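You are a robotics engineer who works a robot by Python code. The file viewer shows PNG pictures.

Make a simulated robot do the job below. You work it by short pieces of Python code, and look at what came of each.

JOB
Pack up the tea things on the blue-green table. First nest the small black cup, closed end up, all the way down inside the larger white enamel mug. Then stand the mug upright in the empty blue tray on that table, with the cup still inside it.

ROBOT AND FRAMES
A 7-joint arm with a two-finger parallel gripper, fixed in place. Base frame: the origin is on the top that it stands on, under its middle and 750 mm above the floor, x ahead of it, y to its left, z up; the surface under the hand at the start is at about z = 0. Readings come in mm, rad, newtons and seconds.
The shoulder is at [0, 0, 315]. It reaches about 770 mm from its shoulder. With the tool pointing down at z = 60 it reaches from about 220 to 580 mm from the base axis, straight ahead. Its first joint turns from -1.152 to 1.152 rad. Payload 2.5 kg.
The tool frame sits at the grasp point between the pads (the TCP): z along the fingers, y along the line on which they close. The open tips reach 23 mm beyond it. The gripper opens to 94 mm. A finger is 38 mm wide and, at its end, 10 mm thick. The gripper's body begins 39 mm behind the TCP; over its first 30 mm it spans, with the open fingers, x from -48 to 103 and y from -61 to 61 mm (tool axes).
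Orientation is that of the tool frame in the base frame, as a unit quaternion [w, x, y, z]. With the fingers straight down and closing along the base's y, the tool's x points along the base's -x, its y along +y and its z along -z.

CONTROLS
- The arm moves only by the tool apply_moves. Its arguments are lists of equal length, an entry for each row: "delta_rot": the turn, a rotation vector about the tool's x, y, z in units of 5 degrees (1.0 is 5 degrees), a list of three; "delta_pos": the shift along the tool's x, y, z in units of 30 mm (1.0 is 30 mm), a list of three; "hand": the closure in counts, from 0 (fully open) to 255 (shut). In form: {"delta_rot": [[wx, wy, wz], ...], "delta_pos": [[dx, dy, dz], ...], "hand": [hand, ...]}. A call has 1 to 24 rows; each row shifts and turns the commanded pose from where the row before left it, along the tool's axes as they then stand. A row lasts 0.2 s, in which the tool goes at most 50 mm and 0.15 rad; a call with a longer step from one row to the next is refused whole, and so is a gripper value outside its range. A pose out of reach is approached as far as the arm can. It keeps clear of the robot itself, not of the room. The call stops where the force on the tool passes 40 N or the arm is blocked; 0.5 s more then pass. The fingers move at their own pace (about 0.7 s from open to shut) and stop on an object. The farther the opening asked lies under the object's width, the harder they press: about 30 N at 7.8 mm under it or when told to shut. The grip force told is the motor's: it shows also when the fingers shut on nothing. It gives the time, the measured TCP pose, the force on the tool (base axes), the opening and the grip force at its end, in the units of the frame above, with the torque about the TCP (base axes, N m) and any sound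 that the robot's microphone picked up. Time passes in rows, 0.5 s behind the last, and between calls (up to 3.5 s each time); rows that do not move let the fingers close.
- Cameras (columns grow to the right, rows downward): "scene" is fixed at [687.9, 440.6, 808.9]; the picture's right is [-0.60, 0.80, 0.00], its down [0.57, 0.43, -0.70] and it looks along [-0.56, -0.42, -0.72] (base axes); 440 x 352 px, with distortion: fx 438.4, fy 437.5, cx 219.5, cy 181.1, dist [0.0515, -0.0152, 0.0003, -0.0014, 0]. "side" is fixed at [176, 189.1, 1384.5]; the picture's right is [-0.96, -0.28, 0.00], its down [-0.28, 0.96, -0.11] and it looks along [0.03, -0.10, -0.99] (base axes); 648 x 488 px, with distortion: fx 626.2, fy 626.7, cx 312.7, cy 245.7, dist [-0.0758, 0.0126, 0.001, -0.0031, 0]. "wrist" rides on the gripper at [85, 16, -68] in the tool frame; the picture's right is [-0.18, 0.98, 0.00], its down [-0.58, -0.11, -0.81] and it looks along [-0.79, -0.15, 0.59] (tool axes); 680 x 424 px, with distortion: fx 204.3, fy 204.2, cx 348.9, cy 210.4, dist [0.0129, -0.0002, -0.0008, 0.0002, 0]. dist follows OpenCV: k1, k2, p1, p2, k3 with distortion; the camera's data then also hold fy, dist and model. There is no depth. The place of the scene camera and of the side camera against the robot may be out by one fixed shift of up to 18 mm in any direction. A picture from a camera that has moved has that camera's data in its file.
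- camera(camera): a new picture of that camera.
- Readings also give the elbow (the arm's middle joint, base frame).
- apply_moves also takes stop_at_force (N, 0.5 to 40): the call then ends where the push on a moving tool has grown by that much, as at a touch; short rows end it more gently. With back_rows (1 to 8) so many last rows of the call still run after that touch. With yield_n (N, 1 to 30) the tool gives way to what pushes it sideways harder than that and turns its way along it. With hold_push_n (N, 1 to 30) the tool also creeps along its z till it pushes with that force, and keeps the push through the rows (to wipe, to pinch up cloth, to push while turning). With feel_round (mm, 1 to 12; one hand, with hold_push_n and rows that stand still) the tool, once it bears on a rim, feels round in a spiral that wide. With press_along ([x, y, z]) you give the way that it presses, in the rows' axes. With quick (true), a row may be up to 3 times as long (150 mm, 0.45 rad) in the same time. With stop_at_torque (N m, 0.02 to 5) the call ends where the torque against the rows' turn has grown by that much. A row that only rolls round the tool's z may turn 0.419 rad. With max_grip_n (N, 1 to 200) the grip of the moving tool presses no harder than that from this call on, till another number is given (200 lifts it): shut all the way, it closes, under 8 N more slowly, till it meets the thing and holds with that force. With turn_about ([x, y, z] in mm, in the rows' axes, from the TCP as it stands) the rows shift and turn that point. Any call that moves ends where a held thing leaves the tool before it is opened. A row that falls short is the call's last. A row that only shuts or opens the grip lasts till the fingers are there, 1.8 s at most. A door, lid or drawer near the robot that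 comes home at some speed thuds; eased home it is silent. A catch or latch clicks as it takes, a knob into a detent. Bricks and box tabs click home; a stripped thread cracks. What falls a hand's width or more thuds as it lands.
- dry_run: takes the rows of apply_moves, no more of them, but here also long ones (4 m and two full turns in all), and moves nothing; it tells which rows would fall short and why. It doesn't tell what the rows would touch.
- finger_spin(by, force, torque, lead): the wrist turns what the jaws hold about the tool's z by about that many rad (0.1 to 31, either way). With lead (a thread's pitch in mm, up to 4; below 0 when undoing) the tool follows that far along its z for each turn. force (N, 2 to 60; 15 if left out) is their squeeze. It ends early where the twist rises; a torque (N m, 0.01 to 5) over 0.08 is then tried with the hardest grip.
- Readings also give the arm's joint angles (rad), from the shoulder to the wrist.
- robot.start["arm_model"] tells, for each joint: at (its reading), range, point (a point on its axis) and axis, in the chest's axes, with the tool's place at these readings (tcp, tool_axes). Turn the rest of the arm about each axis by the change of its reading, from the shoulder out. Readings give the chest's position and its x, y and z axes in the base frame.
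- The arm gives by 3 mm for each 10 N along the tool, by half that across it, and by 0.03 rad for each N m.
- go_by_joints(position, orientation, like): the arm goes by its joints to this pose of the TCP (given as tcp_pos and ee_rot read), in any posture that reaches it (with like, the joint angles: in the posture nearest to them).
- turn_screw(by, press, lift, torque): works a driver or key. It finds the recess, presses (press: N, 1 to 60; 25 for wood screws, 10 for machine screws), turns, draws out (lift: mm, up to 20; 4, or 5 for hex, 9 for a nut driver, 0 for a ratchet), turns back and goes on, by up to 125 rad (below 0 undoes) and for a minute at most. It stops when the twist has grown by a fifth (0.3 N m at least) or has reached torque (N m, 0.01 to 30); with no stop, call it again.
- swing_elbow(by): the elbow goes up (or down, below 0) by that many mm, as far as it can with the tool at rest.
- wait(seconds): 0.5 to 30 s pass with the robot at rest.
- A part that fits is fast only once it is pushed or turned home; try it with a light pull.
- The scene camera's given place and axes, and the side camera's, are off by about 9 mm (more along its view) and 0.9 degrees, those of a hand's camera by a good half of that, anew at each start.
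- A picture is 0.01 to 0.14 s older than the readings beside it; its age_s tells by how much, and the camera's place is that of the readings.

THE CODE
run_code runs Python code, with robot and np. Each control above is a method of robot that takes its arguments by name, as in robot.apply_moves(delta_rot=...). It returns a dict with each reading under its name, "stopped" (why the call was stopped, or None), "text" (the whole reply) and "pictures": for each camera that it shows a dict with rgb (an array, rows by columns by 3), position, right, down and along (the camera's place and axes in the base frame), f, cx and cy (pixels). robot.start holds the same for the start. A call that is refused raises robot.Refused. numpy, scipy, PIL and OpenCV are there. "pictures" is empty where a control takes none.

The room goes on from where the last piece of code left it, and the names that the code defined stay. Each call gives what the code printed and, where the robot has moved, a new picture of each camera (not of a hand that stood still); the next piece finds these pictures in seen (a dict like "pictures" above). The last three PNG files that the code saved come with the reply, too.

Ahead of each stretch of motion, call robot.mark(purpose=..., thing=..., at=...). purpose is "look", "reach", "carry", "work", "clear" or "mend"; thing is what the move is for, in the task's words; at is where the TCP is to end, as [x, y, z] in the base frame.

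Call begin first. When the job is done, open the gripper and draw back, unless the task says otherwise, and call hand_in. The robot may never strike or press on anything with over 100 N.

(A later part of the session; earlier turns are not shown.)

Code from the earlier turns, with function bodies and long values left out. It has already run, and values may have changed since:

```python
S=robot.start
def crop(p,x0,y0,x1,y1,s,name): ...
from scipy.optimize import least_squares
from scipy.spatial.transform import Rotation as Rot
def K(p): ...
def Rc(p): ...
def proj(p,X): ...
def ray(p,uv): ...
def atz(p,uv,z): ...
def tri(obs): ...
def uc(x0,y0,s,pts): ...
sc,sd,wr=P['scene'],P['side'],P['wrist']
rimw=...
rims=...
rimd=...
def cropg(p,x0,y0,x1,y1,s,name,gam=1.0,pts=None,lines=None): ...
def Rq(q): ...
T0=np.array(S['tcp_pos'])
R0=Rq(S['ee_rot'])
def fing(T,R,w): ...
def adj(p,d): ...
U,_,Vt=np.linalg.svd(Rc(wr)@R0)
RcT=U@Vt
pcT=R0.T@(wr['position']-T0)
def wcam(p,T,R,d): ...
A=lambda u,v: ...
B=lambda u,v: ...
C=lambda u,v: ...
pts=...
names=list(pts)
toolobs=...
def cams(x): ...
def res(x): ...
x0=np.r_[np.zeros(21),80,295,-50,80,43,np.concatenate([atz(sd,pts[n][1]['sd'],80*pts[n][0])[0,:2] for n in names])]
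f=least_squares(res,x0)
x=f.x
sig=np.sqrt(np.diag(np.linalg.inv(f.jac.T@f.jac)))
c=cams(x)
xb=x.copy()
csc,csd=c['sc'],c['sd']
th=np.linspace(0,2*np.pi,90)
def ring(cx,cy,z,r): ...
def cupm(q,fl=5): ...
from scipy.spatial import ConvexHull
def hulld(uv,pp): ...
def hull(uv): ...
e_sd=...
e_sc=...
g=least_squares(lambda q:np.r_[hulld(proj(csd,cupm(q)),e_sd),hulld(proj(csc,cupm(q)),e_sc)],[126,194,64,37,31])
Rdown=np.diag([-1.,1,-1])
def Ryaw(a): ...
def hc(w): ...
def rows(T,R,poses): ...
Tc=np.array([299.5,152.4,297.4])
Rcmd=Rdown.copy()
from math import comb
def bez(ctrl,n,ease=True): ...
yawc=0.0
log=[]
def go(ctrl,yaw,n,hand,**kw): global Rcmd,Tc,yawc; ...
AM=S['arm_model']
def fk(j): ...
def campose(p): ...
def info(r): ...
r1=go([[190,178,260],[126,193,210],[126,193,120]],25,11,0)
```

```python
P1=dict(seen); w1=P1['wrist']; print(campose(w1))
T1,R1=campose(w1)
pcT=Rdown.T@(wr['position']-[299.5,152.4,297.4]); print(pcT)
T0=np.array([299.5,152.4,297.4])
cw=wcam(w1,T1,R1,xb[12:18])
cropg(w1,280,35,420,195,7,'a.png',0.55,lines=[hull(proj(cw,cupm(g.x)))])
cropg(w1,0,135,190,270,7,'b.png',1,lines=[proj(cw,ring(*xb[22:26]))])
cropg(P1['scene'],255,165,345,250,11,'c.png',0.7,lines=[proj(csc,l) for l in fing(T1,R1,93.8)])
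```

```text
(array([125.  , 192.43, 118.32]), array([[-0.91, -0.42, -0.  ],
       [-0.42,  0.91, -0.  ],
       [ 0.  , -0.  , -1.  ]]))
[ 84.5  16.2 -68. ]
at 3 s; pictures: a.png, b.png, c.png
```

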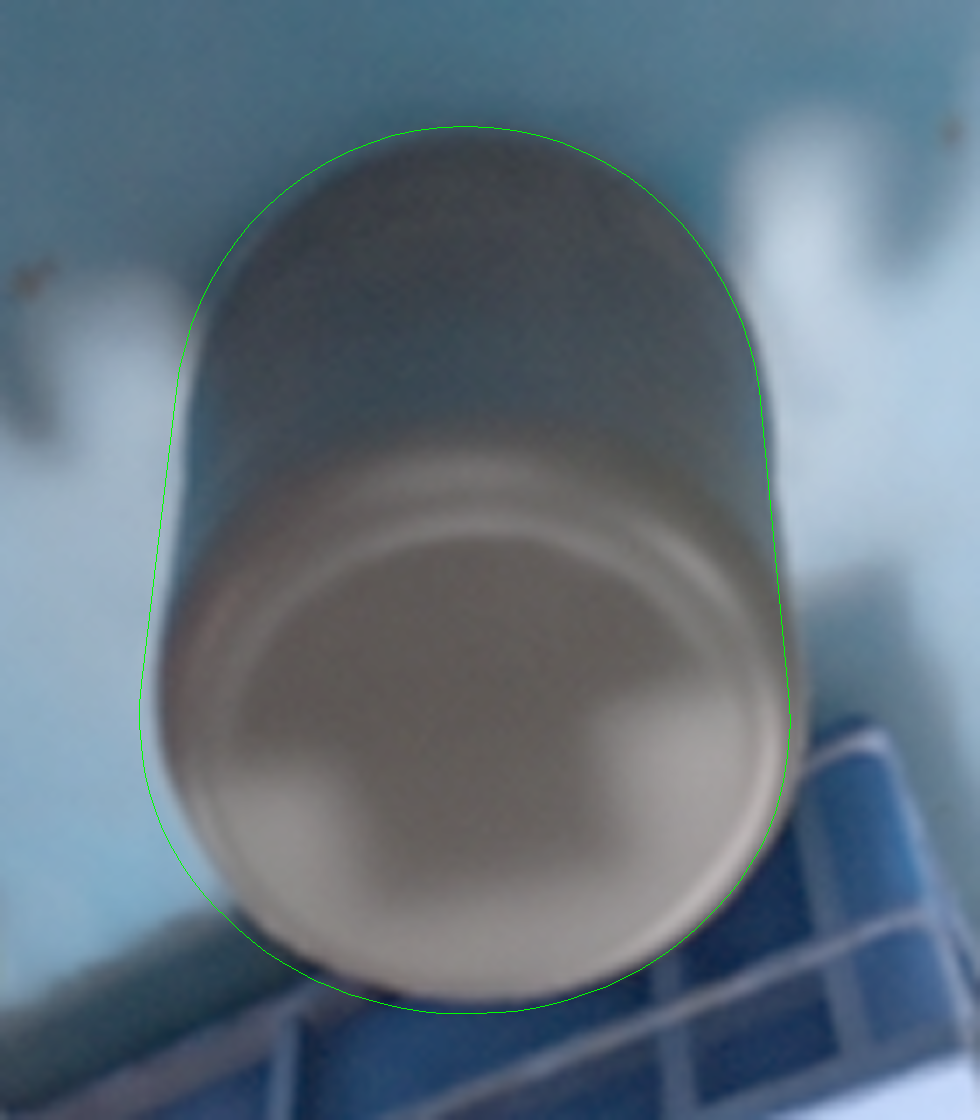

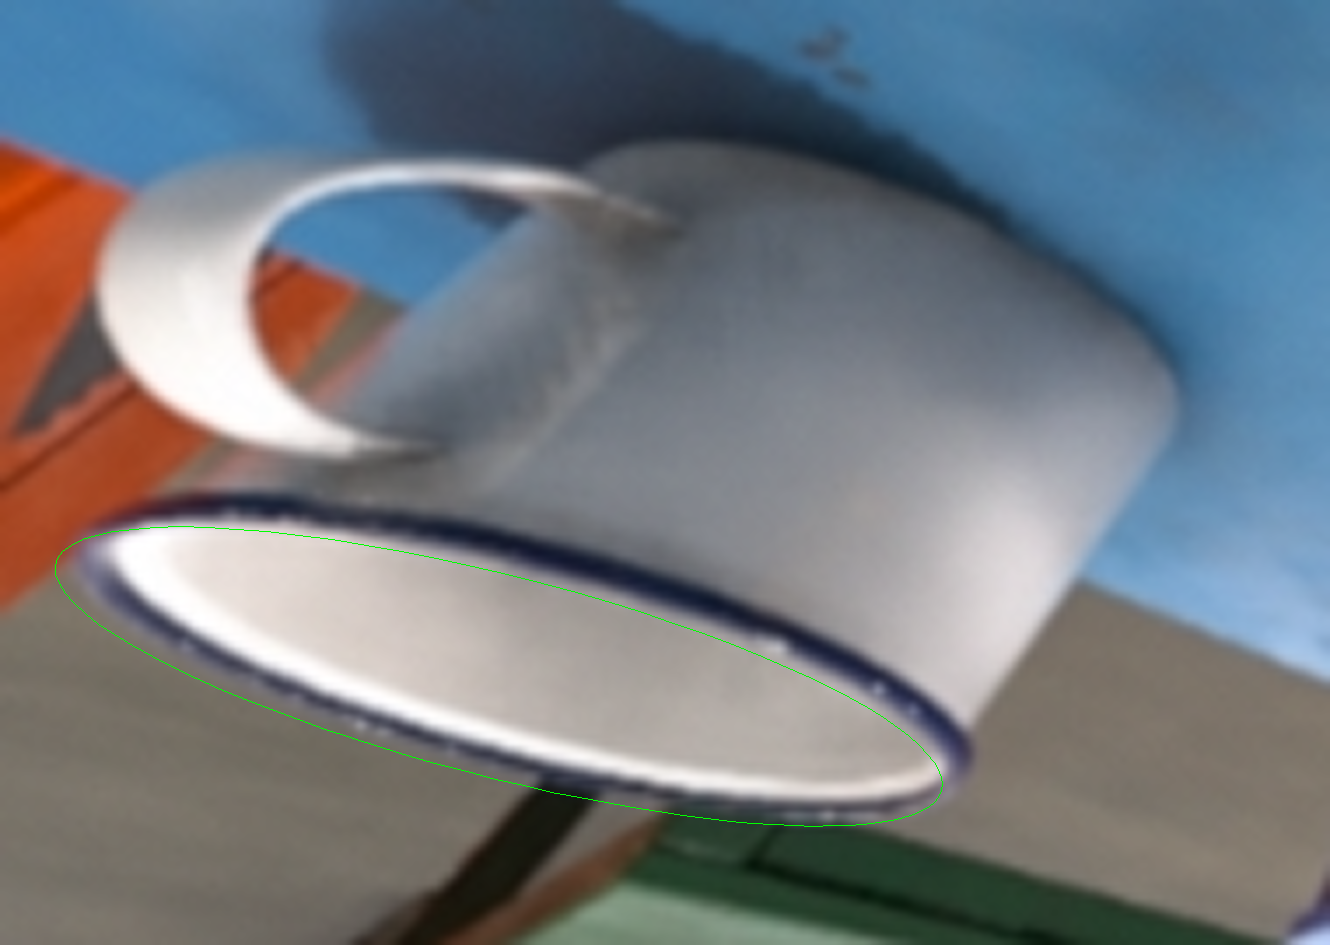

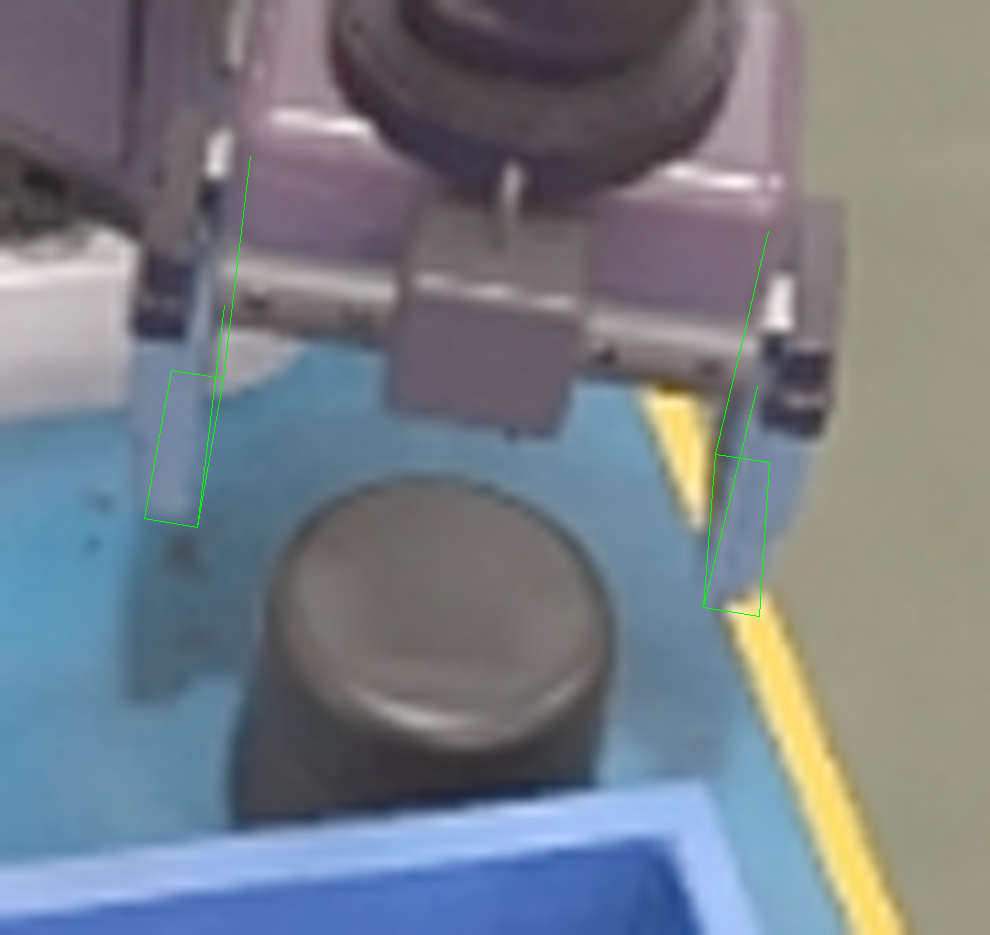

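```python
cropg(w1,0,0,300,190,4,'a.png',0.7,pts=proj(cw,[[*xb[26+2*i:28+2*i],0] for i in (2,3,4)]))
cropg(P1['side'],255,160,405,370,6,'b.png',1)
cropg(P1['scene'],120,170,300,270,7,'c.png',1)
```

```text
at 3 s; pictures: a.png, b.png, c.png
```

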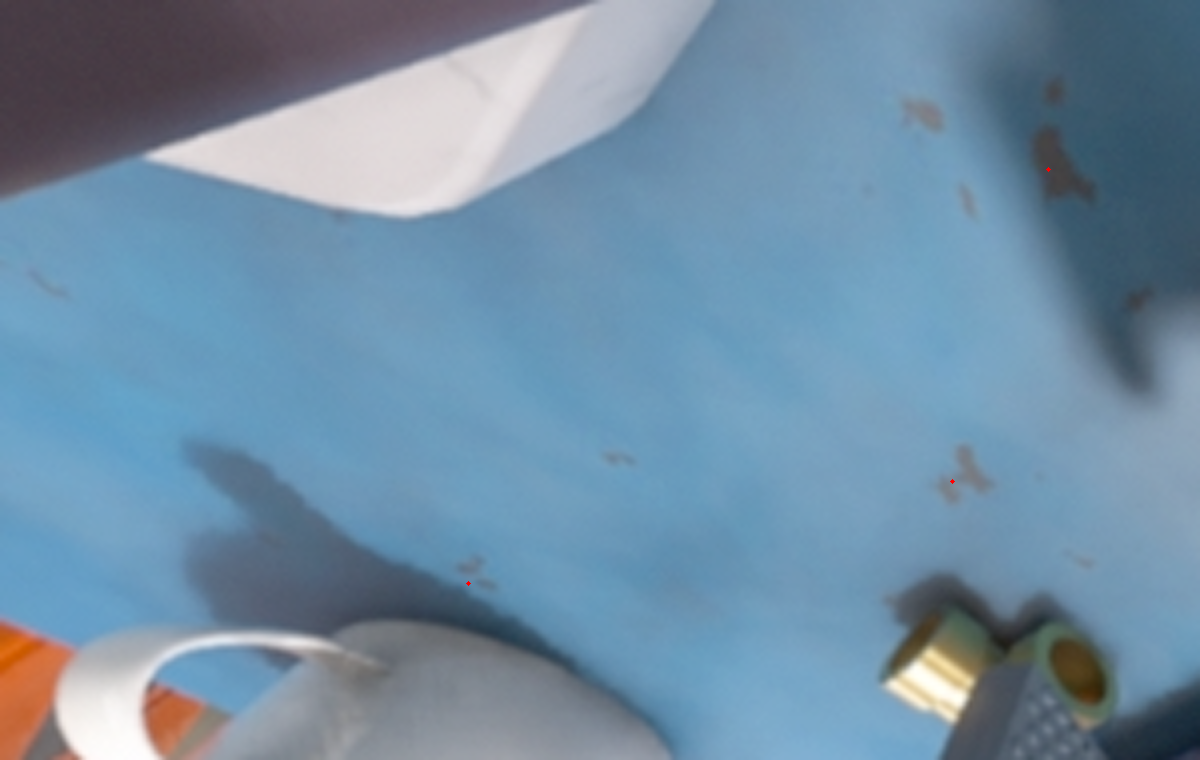

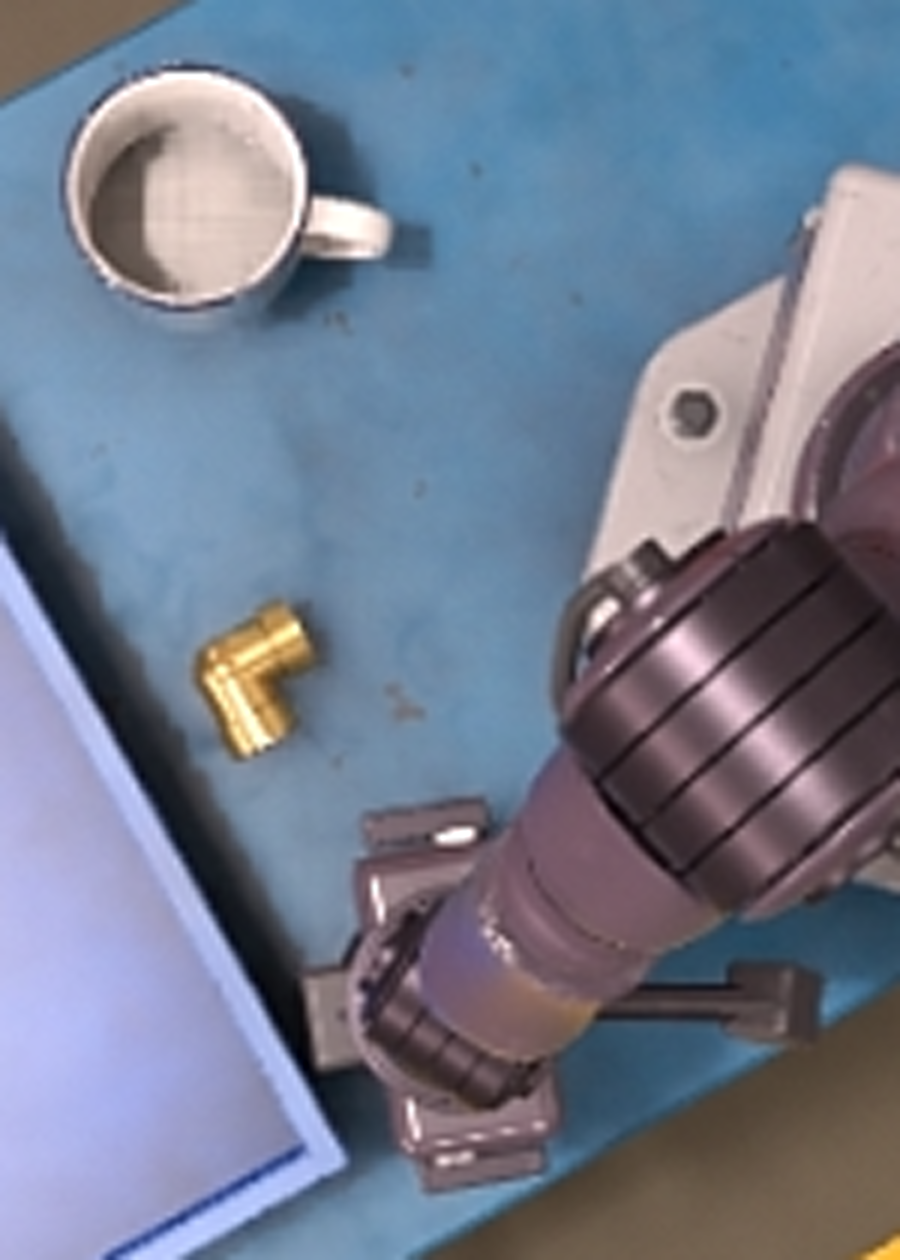

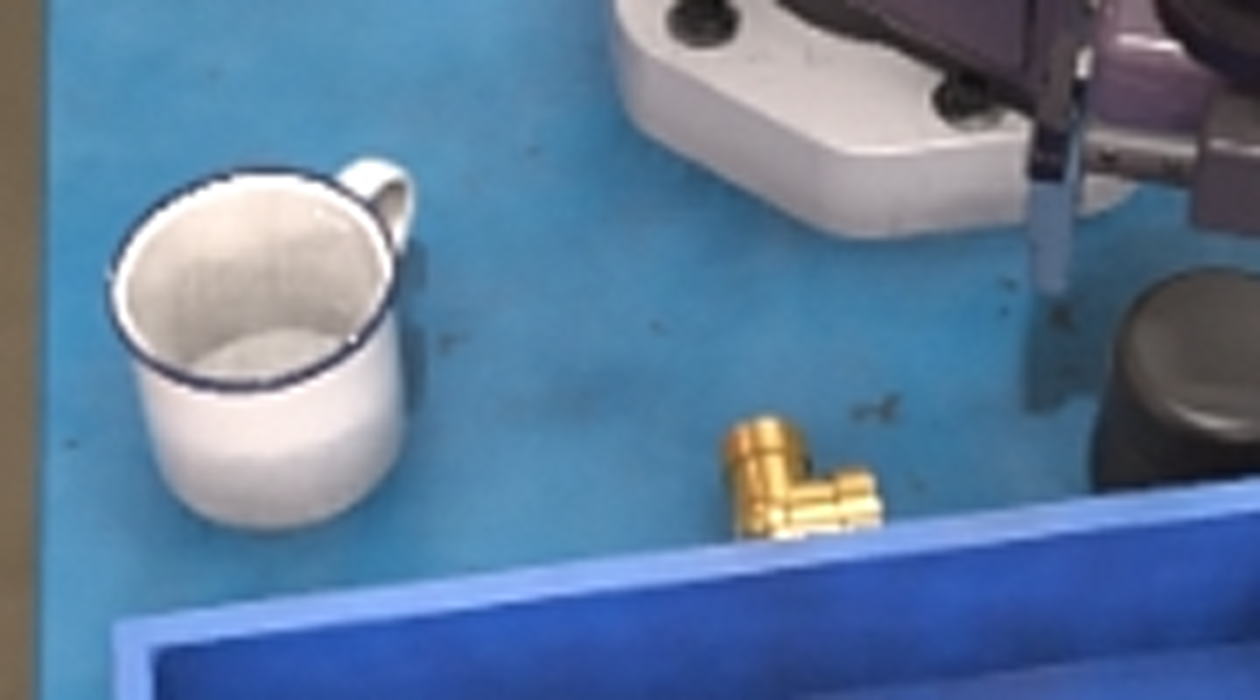

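```python
D=lambda u,v:uc(0,0,4,[u,v]); E=lambda u,v:uc(255,160,6,[u,v]); G=lambda u,v:uc(120,170,7,[u,v])
pts['s2']=(0,{'sc':G(452,343),'sd':E(338,323),'w0':uc(110,0,5,[411,22]),'w1':D(478,575)})
pts['s3'][1]['w1']=D(1057,168)
pts['s4']=(0,{'sc':G(880,409),'sd':E(404,705),'w1':D(964,477)})
pts['s5']=(0,{'sc':G(659,327),'sd':E(420,488),'w1':D(618,458)})
pts['s6']=(0,{'sc':G(533,150),'sd':E(576,298),'w1':D(339,216)})
pts['s7']=(0,{'sc':G(917,487),'sd':E(337,760),'w1':D(1082,560)})
pts['s8']=(0,{'sc':G(1009,284),'w1':D(924,113)})
pts['s9']=(0,{'sc':G(1003,311),'w1':D(967,200)})
pts['s10']=(0,{'sd':E(475,169),'w1':D(47,286)})
names=list(pts)
poses={'0':(T0,Rdown),'1':(np.array([125.3,193.0,119.3]),Ryaw(25))}
tobs=[(k,'0',X,uv) for k,X,uv in toolobs]+[('sc','1',[-18.5,-52,22.5],uc(255,165,11,[170,522])),('sc','1',[-18.5,52,22.5],uc(255,165,11,[733,606])),('sd','1',[0,0,-50],E(455,995))]
rim={'sc':np.vstack([rims,uc(120,170,7,[[112,290],[150,215],[215,177],[270,171],[330,181],[380,222],[397,265],[375,322],[320,366],[245,387],[170,372],[125,335]])]),'sd':rimd,'w0':rimw,
 'w1':uc(0,135,7,[[88,552],[140,518],[240,504],[360,513],[500,542],[620,577],[760,629],[880,686],[940,728],[958,760],[920,796],[820,807],[700,801],[560,776],[420,739],[300,697],[190,643],[120,598]])}
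e_w1=uc(280,35,7,[[470,138],[560,152],[640,188],[705,245],[750,315],[770,400],[780,500],[795,600],[808,700],[798,790],[757,875],[690,940],[600,985],[490,1004],[380,990],[290,950],[220,880],[175,795],[158,700],[170,590],[182,490],[192,380],[225,285],[290,205],[380,153]])
cupe={'sc':e_sc,'sd':e_sd,'w1':e_w1}
def unpack(x):
    n=len(names);o=32+2*n;ps={}
    for i,(k,(T,R)) in enumerate(poses.items()):
        d=x[o+6*i:o+6*i+6];ps[k]=(T+d[:3],Rot.from_rotvec(np.radians(d[3:])).as_matrix()@R)
    c={'sc':adj(sc,x[0:6]+np.r_[x[18:21],0,0,0]),'sd':adj(sd,x[6:12]+np.r_[x[18:21],0,0,0])}
    for k,(T,R) in ps.items(): c['w'+k]=wcam(wr,T,R,x[12:18])
    return c,ps,x[o:]
def res2(x,show=False):
    c,ps,dd=unpack(x); r={'prior':np.r_[x[0:3]/8,x[3:6]/.6,x[6:9]/8,x[9:12]/.6,x[12:15]/4,x[15:18]/.4,x[18:21]/9],'pose':dd/np.tile([.5,.5,.5,.08,.08,.08],len(ps))}
    for i,n in enumerate(names):
        X=np.r_[x[32+2*i:34+2*i],x[21] if pts[n][0] else 0]
        for k,uv in pts[n][1].items(): r[n+k]=(proj(c[k],X)[0]-uv)/.5
    for j,(k,pk,X,uv) in enumerate(tobs): r['t%d'%j+k]=(proj(c[k],ps[pk][0]+ps[pk][1]@X)[0]-uv)/(1.5 if k[0]=='w' else .6)
    for k,rr in rim.items(): r['rim'+k]=hulld(proj(c[k],ring(*x[22:26])),rr)/.6
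    for k,rr in cupe.items(): r['cup'+k]=hulld(proj(c[k],cupm(x[26:31],x[31])),rr)/.7
    if show:
        for k,v in r.items():
            if np.abs(v).max()>1.2: print(k,v)
    return np.concatenate(list(r.values()))
def solve():
    x0=np.r_[xb[:26],g.x,5,np.concatenate([atz(csd if 'sd' in pts[n][1] else csc,pts[n][1].get('sd',pts[n][1].get('sc')),75*pts[n][0])[0,:2] for n in names]),np.zeros(6*len(poses))]
    f=least_squares(res2,x0); x=f.x; sig=np.sqrt(np.diag(np.linalg.inv(f.jac.T@f.jac)))
    print(f.cost,x[:21],'\nwrist',x[12:18],sig[12:18],'\ntray z',x[21],'mug',x[22:26],sig[22:26],'\ncup',x[26:32],sig[26:32]);res2(x,True);return x
X2=solve(); c,ps,_=unpack(X2)
# mug body and mouth
def mugm(q,fl=6): return np.vstack([ring(*X2[22:24],X2[24]-4,q[1])]+[ring(*X2[22:24],fl-fl*np.sin(a),q[0]-fl+fl*np.cos(a)) for a in np.linspace(0,np.pi/2,5)])
e=uc(0,135,7,[[980,715],[1040,632],[1100,545],[1160,450],[340,388],[420,310],[500,242]])
m=least_squares(lambda q:hulld(proj(c['w1'],mugm(q)),e),[41,41]);print('body',m.x,m.fun)
cropg(wr,135,20,250,125,9,'a.png',2.0,lines=[proj(c['w0'],ring(*X2[22:25],r)) for r in (39,44.5)]+[proj(c['w0'],ring(*X2[22:24],5,38))])
cropg(P1['side'],260,165,325,220,16,'b.png',2.0,lines=[proj(c['sd'],ring(*X2[22:25],r)) for r in (39,44.5)])
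cropg(w1,0,135,190,270,7,'c.png',2,lines=[proj(c['w1'],ring(*X2[22:25],r)) for r in (39,44.5)])
```

```text
1542.4291509742045 [ -8.63 -13.41  -4.93   0.    -0.66  -0.86   9.19   0.13 -11.09   0.32
   0.97  -0.85  -0.13   6.06  -7.05   0.49   2.1    0.13   0.7  -16.81
 -20.27] 
wrist [-0.13  6.06 -7.05  0.49  2.1   0.13] [0.69 0.6  0.66 0.12 0.16 0.21] 
tray z 79.24722399744374 mug [284.54 -47.54  85.77  42.41] [1.03 0.85 0.5  0.17] 
cup [125.29 195.68  64.06  38.    33.78   0.5 ] [0.75 0.64 4.11 0.27 0.45 6.57]
prior [-1.08 -1.68 -0.62  0.01 -1.1  -1.44  1.15  0.02 -1.39  0.53  1.61 -1.41
 -0.03  1.52 -1.76  1.22  5.24  0.33  0.08 -1.87 -2.25]
pose [ 1.12  0.91 -1.22  3.5  -4.52 -0.82 -1.12 -0.81  4.47 -5.51  3.55  0.73]
s1sc [-0.38  1.78]
s2sc [-4.41 -0.23]
s2sd [ 0.88 -6.78]
s2w0 [1.44 1.8 ]
s2w1 [ 5.52 -9.45]
s3sc [-2.66 -0.81]
s3sd [ 1.74 -5.23]
s3w1 [ 2.78 -0.32]
s4sc [-2.74  0.49]
s4sd [ 0.11 -4.42]
s4w1 [ 3.14 -1.9 ]
c1sc [ 1.46 -0.45]
c1sd [-2.04 -2.5 ]
c1w0 [ 0.55 -1.47]
c2sc [ 1.69 -0.85]
c2sd [-1.02 -1.46]
c3sd [0.7  1.25]
c3w0 [-0.88  1.8 ]
c4sd [2.92 3.77]
s5sc [-5.02  0.21]
s5sd [ 0.22 -6.73]
s5w1 [ 4.99 -4.55]
s6sc [18.52 17.38]
s6sd [-13.19  26.94]
s6w1 [-17.29  10.13]
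s7sc [-1.63 -0.21]
s7sd [ 0.59 -2.88]
s7w1 [ 2.26 -0.66]
s8sc [-3.83 -1.54]
s8w1 [ 1.29 -0.47]
s9sc [-3.42 -0.85]
s10sd [9.69 8.  ]
s10w1 [-3.12  6.89]
t0sc [1.12 4.02]
t1sc [-2.16  3.32]
t2sd [-2.92  0.97]
t3w0 [-0.18 -2.02]
t4w0 [-1.36 -1.18]
t5w0 [-2.5  -0.69]
t6w0 [-1.55  0.21]
t7sc [-0.92 -1.93]
t8sc [ 0.79 -1.82]
t9sd [2.33 0.49]
rimsc [-0.77 -1.67 -1.17 -1.6  -1.18 -1.54 -0.39  0.41  0.79  1.19  1.19  0.3
 -0.67 -1.84 -1.51 -1.94 -1.52 -1.5   0.06  0.31  0.66  1.33  0.89  0.35]
rimsd [-1.13 -1.51 -1.27 -1.5  -1.22 -1.06 -0.42  0.89  1.21  1.6   0.77 -0.3 ]
rimw0 [ 1.2   0.53 -0.84 -0.76 -0.69 -0.82 -1.46 -0.64 -0.28 -0.7  -0.69  0.45
  0.44  0.53 -0.09]
rimw1 [ 2.9  -2.5  -0.8   0.27  0.47  0.53  0.79  1.91  2.8   1.98 -2.79 -2.49
 -0.86  0.22  1.23  2.02  2.09  2.93]
cupsc [-0.46 -0.32 -0.18 -0.64 -0.7  -0.47 -0.8  -1.49 -1.85 -1.39 -1.62 -1.83]
cupsd [-0.73 -1.42 -1.52 -1.13 -1.18 -1.5  -1.41 -1.24 -0.99 -0.98 -0.27  0.18
  0.16 -0.1  -0.28 -0.7 ]
cupw1 [-0.18 -1.05 -0.83 -0.42 -0.01 -0.74 -0.52  0.78  1.68  1.56  1.41  0.86
  0.25  0.07  0.22  0.42 -0.78 -1.36 -0.91 -0.09  0.88  2.61  2.52  1.9
  0.95]
body [39.27 40.31] [-0.58 -0.79 -1.34 -2.57 -0.66  1.65  2.81]
at 3 s; pictures: a.png, b.png, c.png
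```

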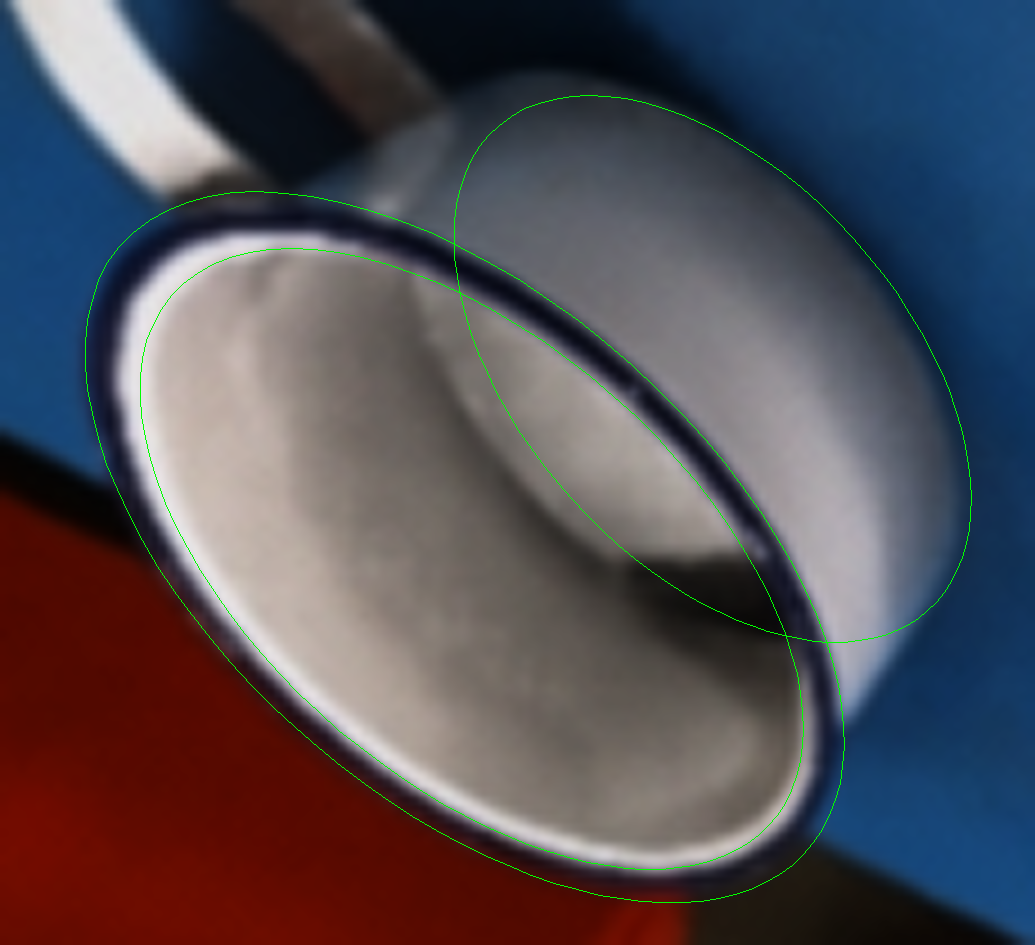

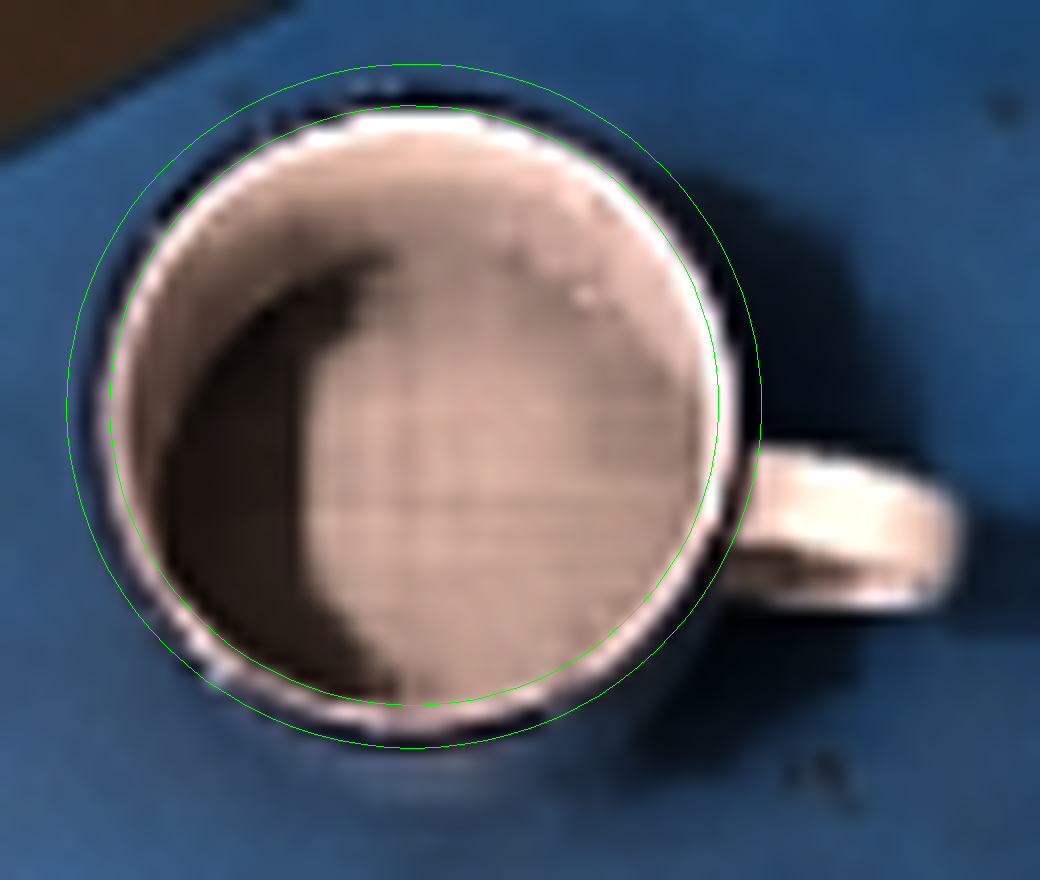

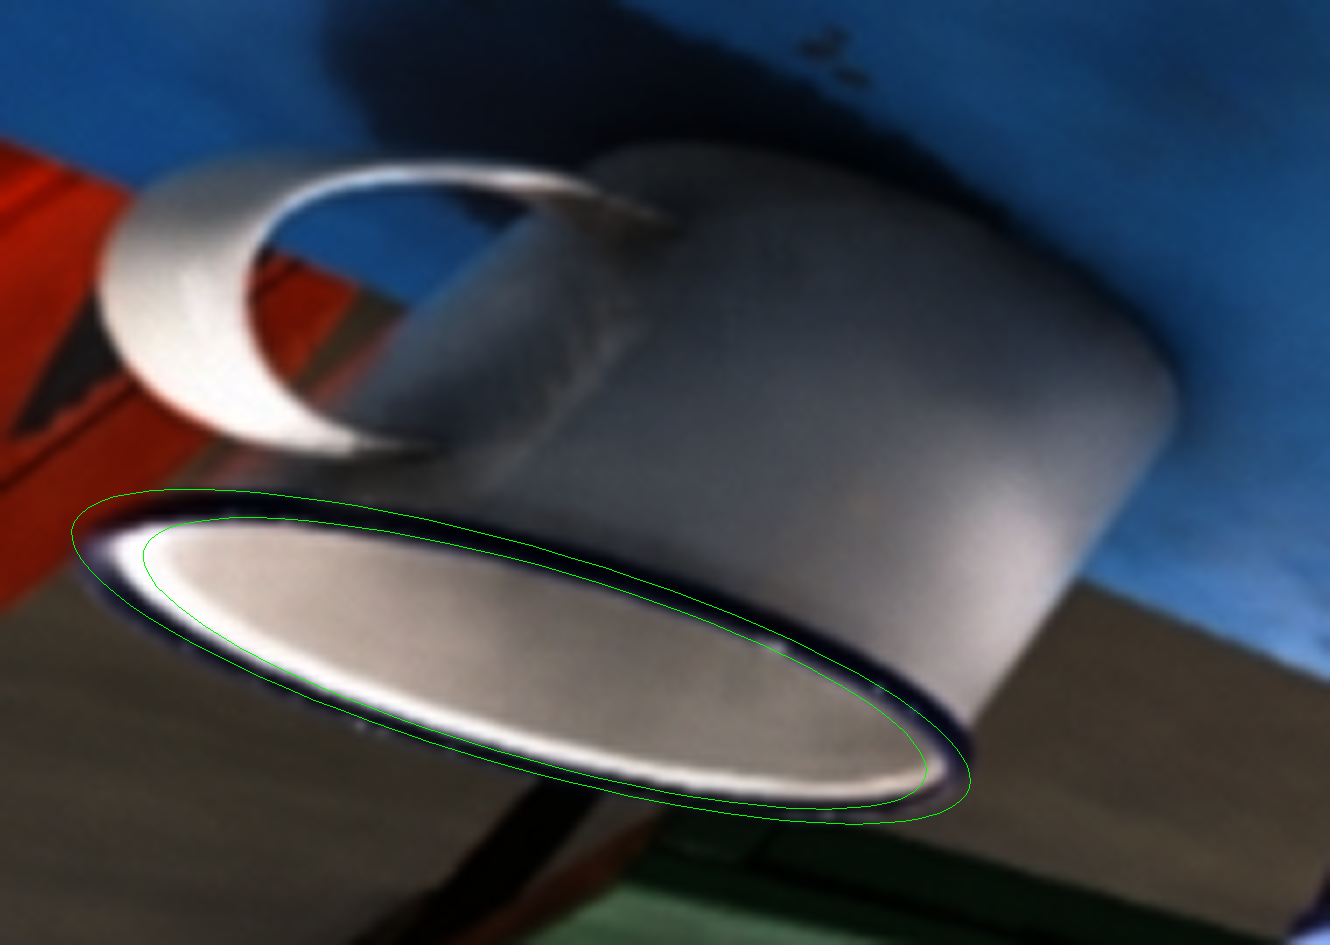

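```python
pts['s10'][1]['sc']=pts['s6'][1].pop('sc')
X2=solve(); c,ps,dd=unpack(X2);print(dd)
m=least_squares(lambda q:hulld(proj(c['w1'],mugm(q)),e),[41,41]);print('body',m.x,m.fun)
cropg(wr,135,20,250,125,9,'a.png',1.5,lines=[proj(c['w0'],ring(*X2[22:25],r)) for r in (39,44.5)]+[hull(proj(c['w0'],mugm(m.x)))])
cropg(w1,280,35,420,195,7,'b.png',0.55,lines=[hull(proj(c['w1'],cupm(X2[26:31],X2[31])))]+[proj(c['w1'],ring(*X2[26:28],X2[28]-10,X2[30]))])
cropg(w1,0,135,190,270,7,'c.png',1,lines=[proj(c['w1'],ring(*X2[22:25],r)) for r in (39,44.5)]+[hull(proj(c['w1'],mugm(m.x)))])
```

```text
1601.5625533882533 [ -7.63  -4.03  -2.56  -0.21  -0.87  -0.07   7.12  -7.28  -9.41   0.59
   0.79  -0.93   0.66   4.78  -5.83   0.04   1.48   0.32  -0.64 -14.31
 -15.16] 
wrist [ 0.66  4.78 -5.83  0.04  1.48  0.32] [0.69 0.6  0.66 0.12 0.16 0.21] 
tray z 77.91690748812422 mug [286.21 -49.97  81.42  42.73] [1.04 0.86 0.5  0.17] 
cup [126.31 196.16  64.94  37.69  33.88   2.65] [0.75 0.64 3.86 0.27 0.42 6.18]
prior [-0.95 -0.5  -0.32 -0.35 -1.44 -0.12  0.89 -0.91 -1.18  0.98  1.31 -1.55
  0.16  1.2  -1.46  0.09  3.7   0.8  -0.07 -1.59 -1.68]
pose [ 0.39  0.65 -0.68  1.81 -2.84 -0.14 -0.39 -0.56  3.29 -2.95  2.64  0.02]
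tcsc [3.8  0.43]
tcsd [-1.31 -2.86]
s1sc [3.42 1.4 ]
s1sd [-0.63 -2.89]
s2sd [ 0.33 -5.93]
s2w1 [ 3.23 -4.51]
s3sd [ 1.33 -5.24]
s3w1 [ 1.85 -0.14]
s4sd [ 0.25 -4.34]
s4w1 [ 2.02 -0.93]
c1sc [ 2.32 -1.92]
c1sd [-2.63 -3.06]
c2sc [1.9  0.28]
c2sd [-0.22 -1.99]
c4sd [2.09 3.16]
s5sd [ 0.36 -5.62]
s5w1 [ 2.81 -2.14]
s6sd [-11.68  34.11]
s6w1 [-12.04   7.43]
s7sd [ 0.75 -3.17]
s7w1 [1.58 0.07]
s10sd [13.24 18.7 ]
s10sc [-23.46   8.66]
t0sc [-0.98  2.85]
t1sc [-2.   2.2]
t2sd [-2.29  1.65]
t3w0 [ 0.26 -1.41]
t5w0 [-1.38 -1.02]
t7sc [-0.4  -1.58]
t9sd [ 2.28 -0.36]
rimsc [ 0.71 -0.07  0.12 -0.75 -0.89 -1.94 -1.25 -0.54  0.    0.79  1.34  1.11
  0.77 -0.28 -0.32 -1.11 -1.18 -1.86 -0.79 -0.65 -0.12  0.88  1.02  1.17]
rimsd [-1.14 -2.22 -2.42 -2.78 -2.21 -1.47 -0.21  1.75  2.43  2.9   1.84  0.34]
rimw0 [ 0.88  0.65 -0.27 -0.19 -0.21 -0.46 -1.24 -0.47 -0.08 -0.44 -0.5   0.49
  0.31  0.22 -0.49]
rimw1 [ 1.59 -1.99 -0.26  0.55  0.38  0.1  -0.06  0.69  1.41  0.73 -2.19 -1.82
 -0.46  0.24  0.84  1.27  0.98  1.58]
cupsc [ 0.47  0.47  0.47  0.32  0.27  0.34 -0.14 -1.   -1.66 -1.6  -1.86 -2.06]
cupsd [-0.42 -1.49 -1.85 -1.59 -1.66 -1.89 -1.58 -1.1  -0.63 -0.32  0.57  1.06
  1.31  0.97  0.58 -0.1 ]
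cupw1 [-0.42 -1.11 -0.74 -0.16  0.49 -0.03 -0.36  0.32  0.72  0.84  0.92  0.53
 -0.02 -0.2  -0.04  0.31 -0.71 -1.03 -0.35  0.12  0.65  1.95  1.85  1.36
  0.53]
[ 0.2   0.33 -0.34  0.14 -0.23 -0.01 -0.19 -0.28  1.65 -0.24  0.21  0.  ]
body [39.86 40.15] [-0.07 -0.17 -0.62 -1.74 -0.85  0.99  1.71]
at 3 s; pictures: a.png, b.png, c.png
```

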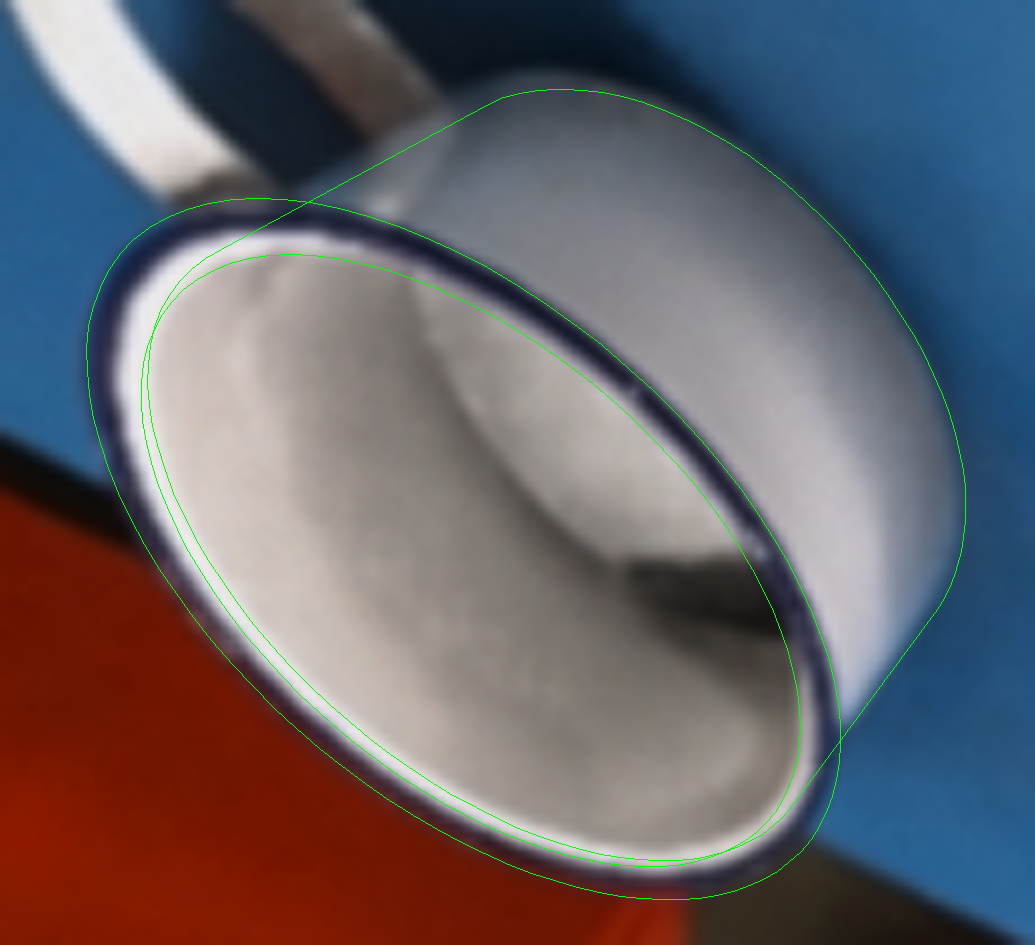

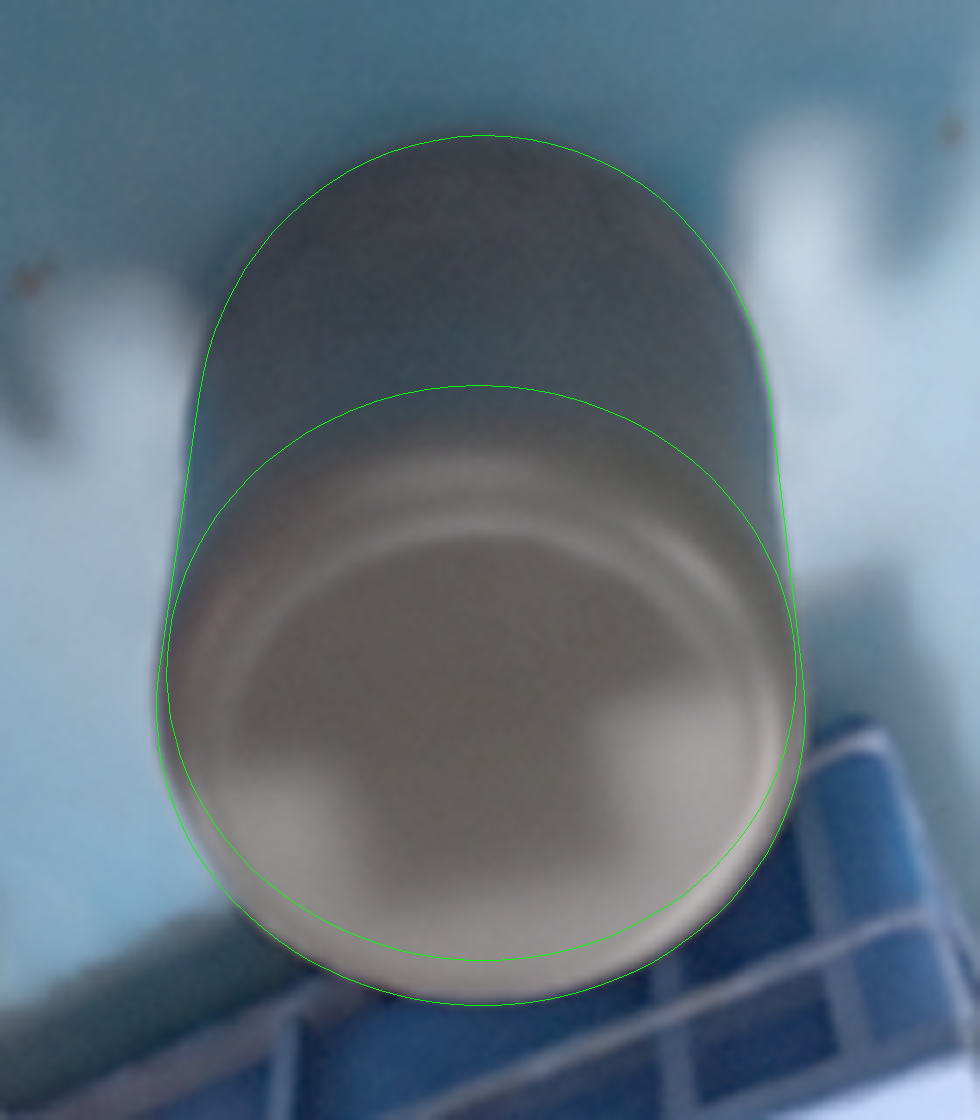

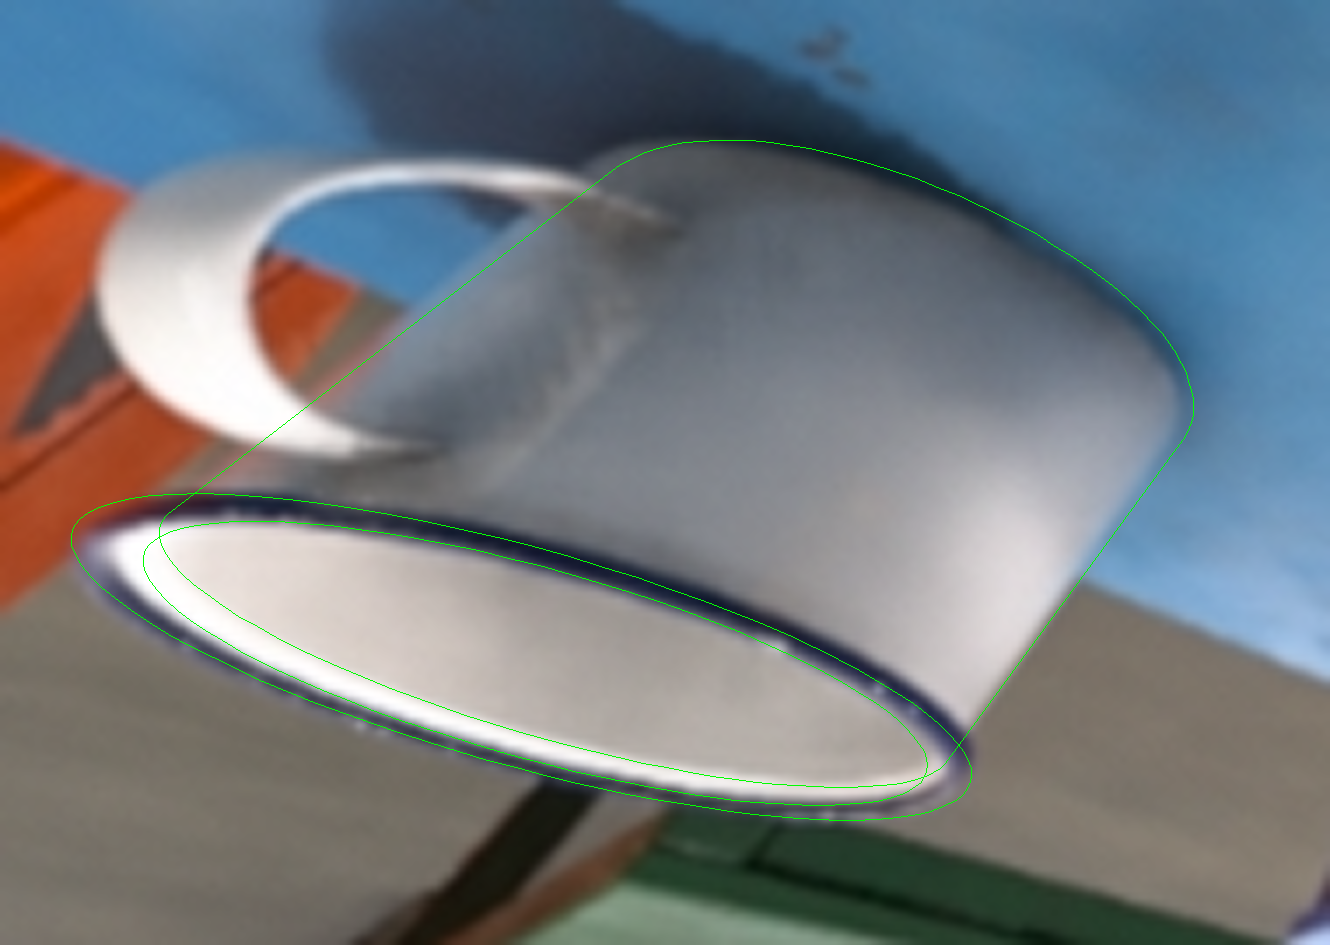

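```python
c0={'sc':csc,'sd':csd,'w1':cw}
for n in('s6','s10'):
    for k,uv in pts[n][1].items(): print(n,k,atz(c0[k],uv,0))
pts['s6']=(0,{'sc':G(533,150),'sd':E(475,169)}); pts.pop('s6'); pts.pop('s10'); names=list(pts)
X2=solve(); c,ps,dd=unpack(X2);print(dd)
m=least_squares(lambda q:hulld(proj(c['w1'],mugm(q)),e),[41,41]);print('body',m.x,m.fun)
cropg(wr,135,20,250,125,9,'a.png',1.5,lines=[proj(c['w0'],ring(*X2[22:25],r)) for r in (39,44.5)]+[hull(proj(c['w0'],mugm(m.x)))])
cropg(w1,0,135,190,270,7,'c.png',1,lines=[proj(c['w1'],ring(*X2[22:25],r)) for r in (39,44.5)]+[hull(proj(c['w1'],mugm(m.x)))])
```

```text
s6 sd [[146.57 -67.66   0.  ]]
s6 w1 [[139.79  -5.23   0.  ]]
s10 sd [[ 195.83 -104.2     0.  ]]
s10 w1 [[168.64 -68.33   0.  ]]
s10 sc [[145.78 -67.08   0.  ]]
34.378489761963564 [ 3.37 -5.43 -7.34 -0.18 -0.51  0.03 -4.26 -1.26  2.94 -0.02  0.23 -0.45
  3.33  3.64 -3.83 -0.17  0.39  0.25 -1.14 -8.47 -5.57] 
wrist [ 3.33  3.64 -3.83 -0.17  0.39  0.25] [0.7  0.61 0.65 0.12 0.17 0.21] 
tray z 75.16996268129084 mug [289.19 -52.92  77.74  43.15] [1.07 0.89 0.54 0.17] 
cup [126.75 196.08  65.25  37.31  33.94   4.94] [0.76 0.65 3.6  0.27 0.43 5.86]
c1sc [ 0.17 -1.56]
c1sd [-0.88 -1.24]
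c1w0 [ 1.32 -0.69]
c4sd [0.84 1.26]
t7sc [-0.68 -1.39]
rimw1 [-0.49 -1.31  0.83  1.52  1.04  0.37 -0.34 -0.17  0.3  -0.15 -0.86 -0.35
  0.75  0.99  1.03  0.87 -0.12 -0.18]
cupw1 [-0.91 -1.41 -0.84 -0.13  0.75  0.44 -0.23  0.12  0.33  0.51  0.7   0.39
 -0.17 -0.35 -0.23  0.13 -0.81 -0.97 -0.11  0.06  0.19  1.08  0.92  0.52
 -0.14]
[ 0.07  0.22 -0.25  0.04 -0.02 -0.01 -0.07 -0.19  0.24 -0.04  0.02  0.  ]
body [40.1  40.22] [ 0.8   1.02  0.9   0.13 -1.66 -0.29 -0.02]
at 3 s; pictures: a.png, c.png
```

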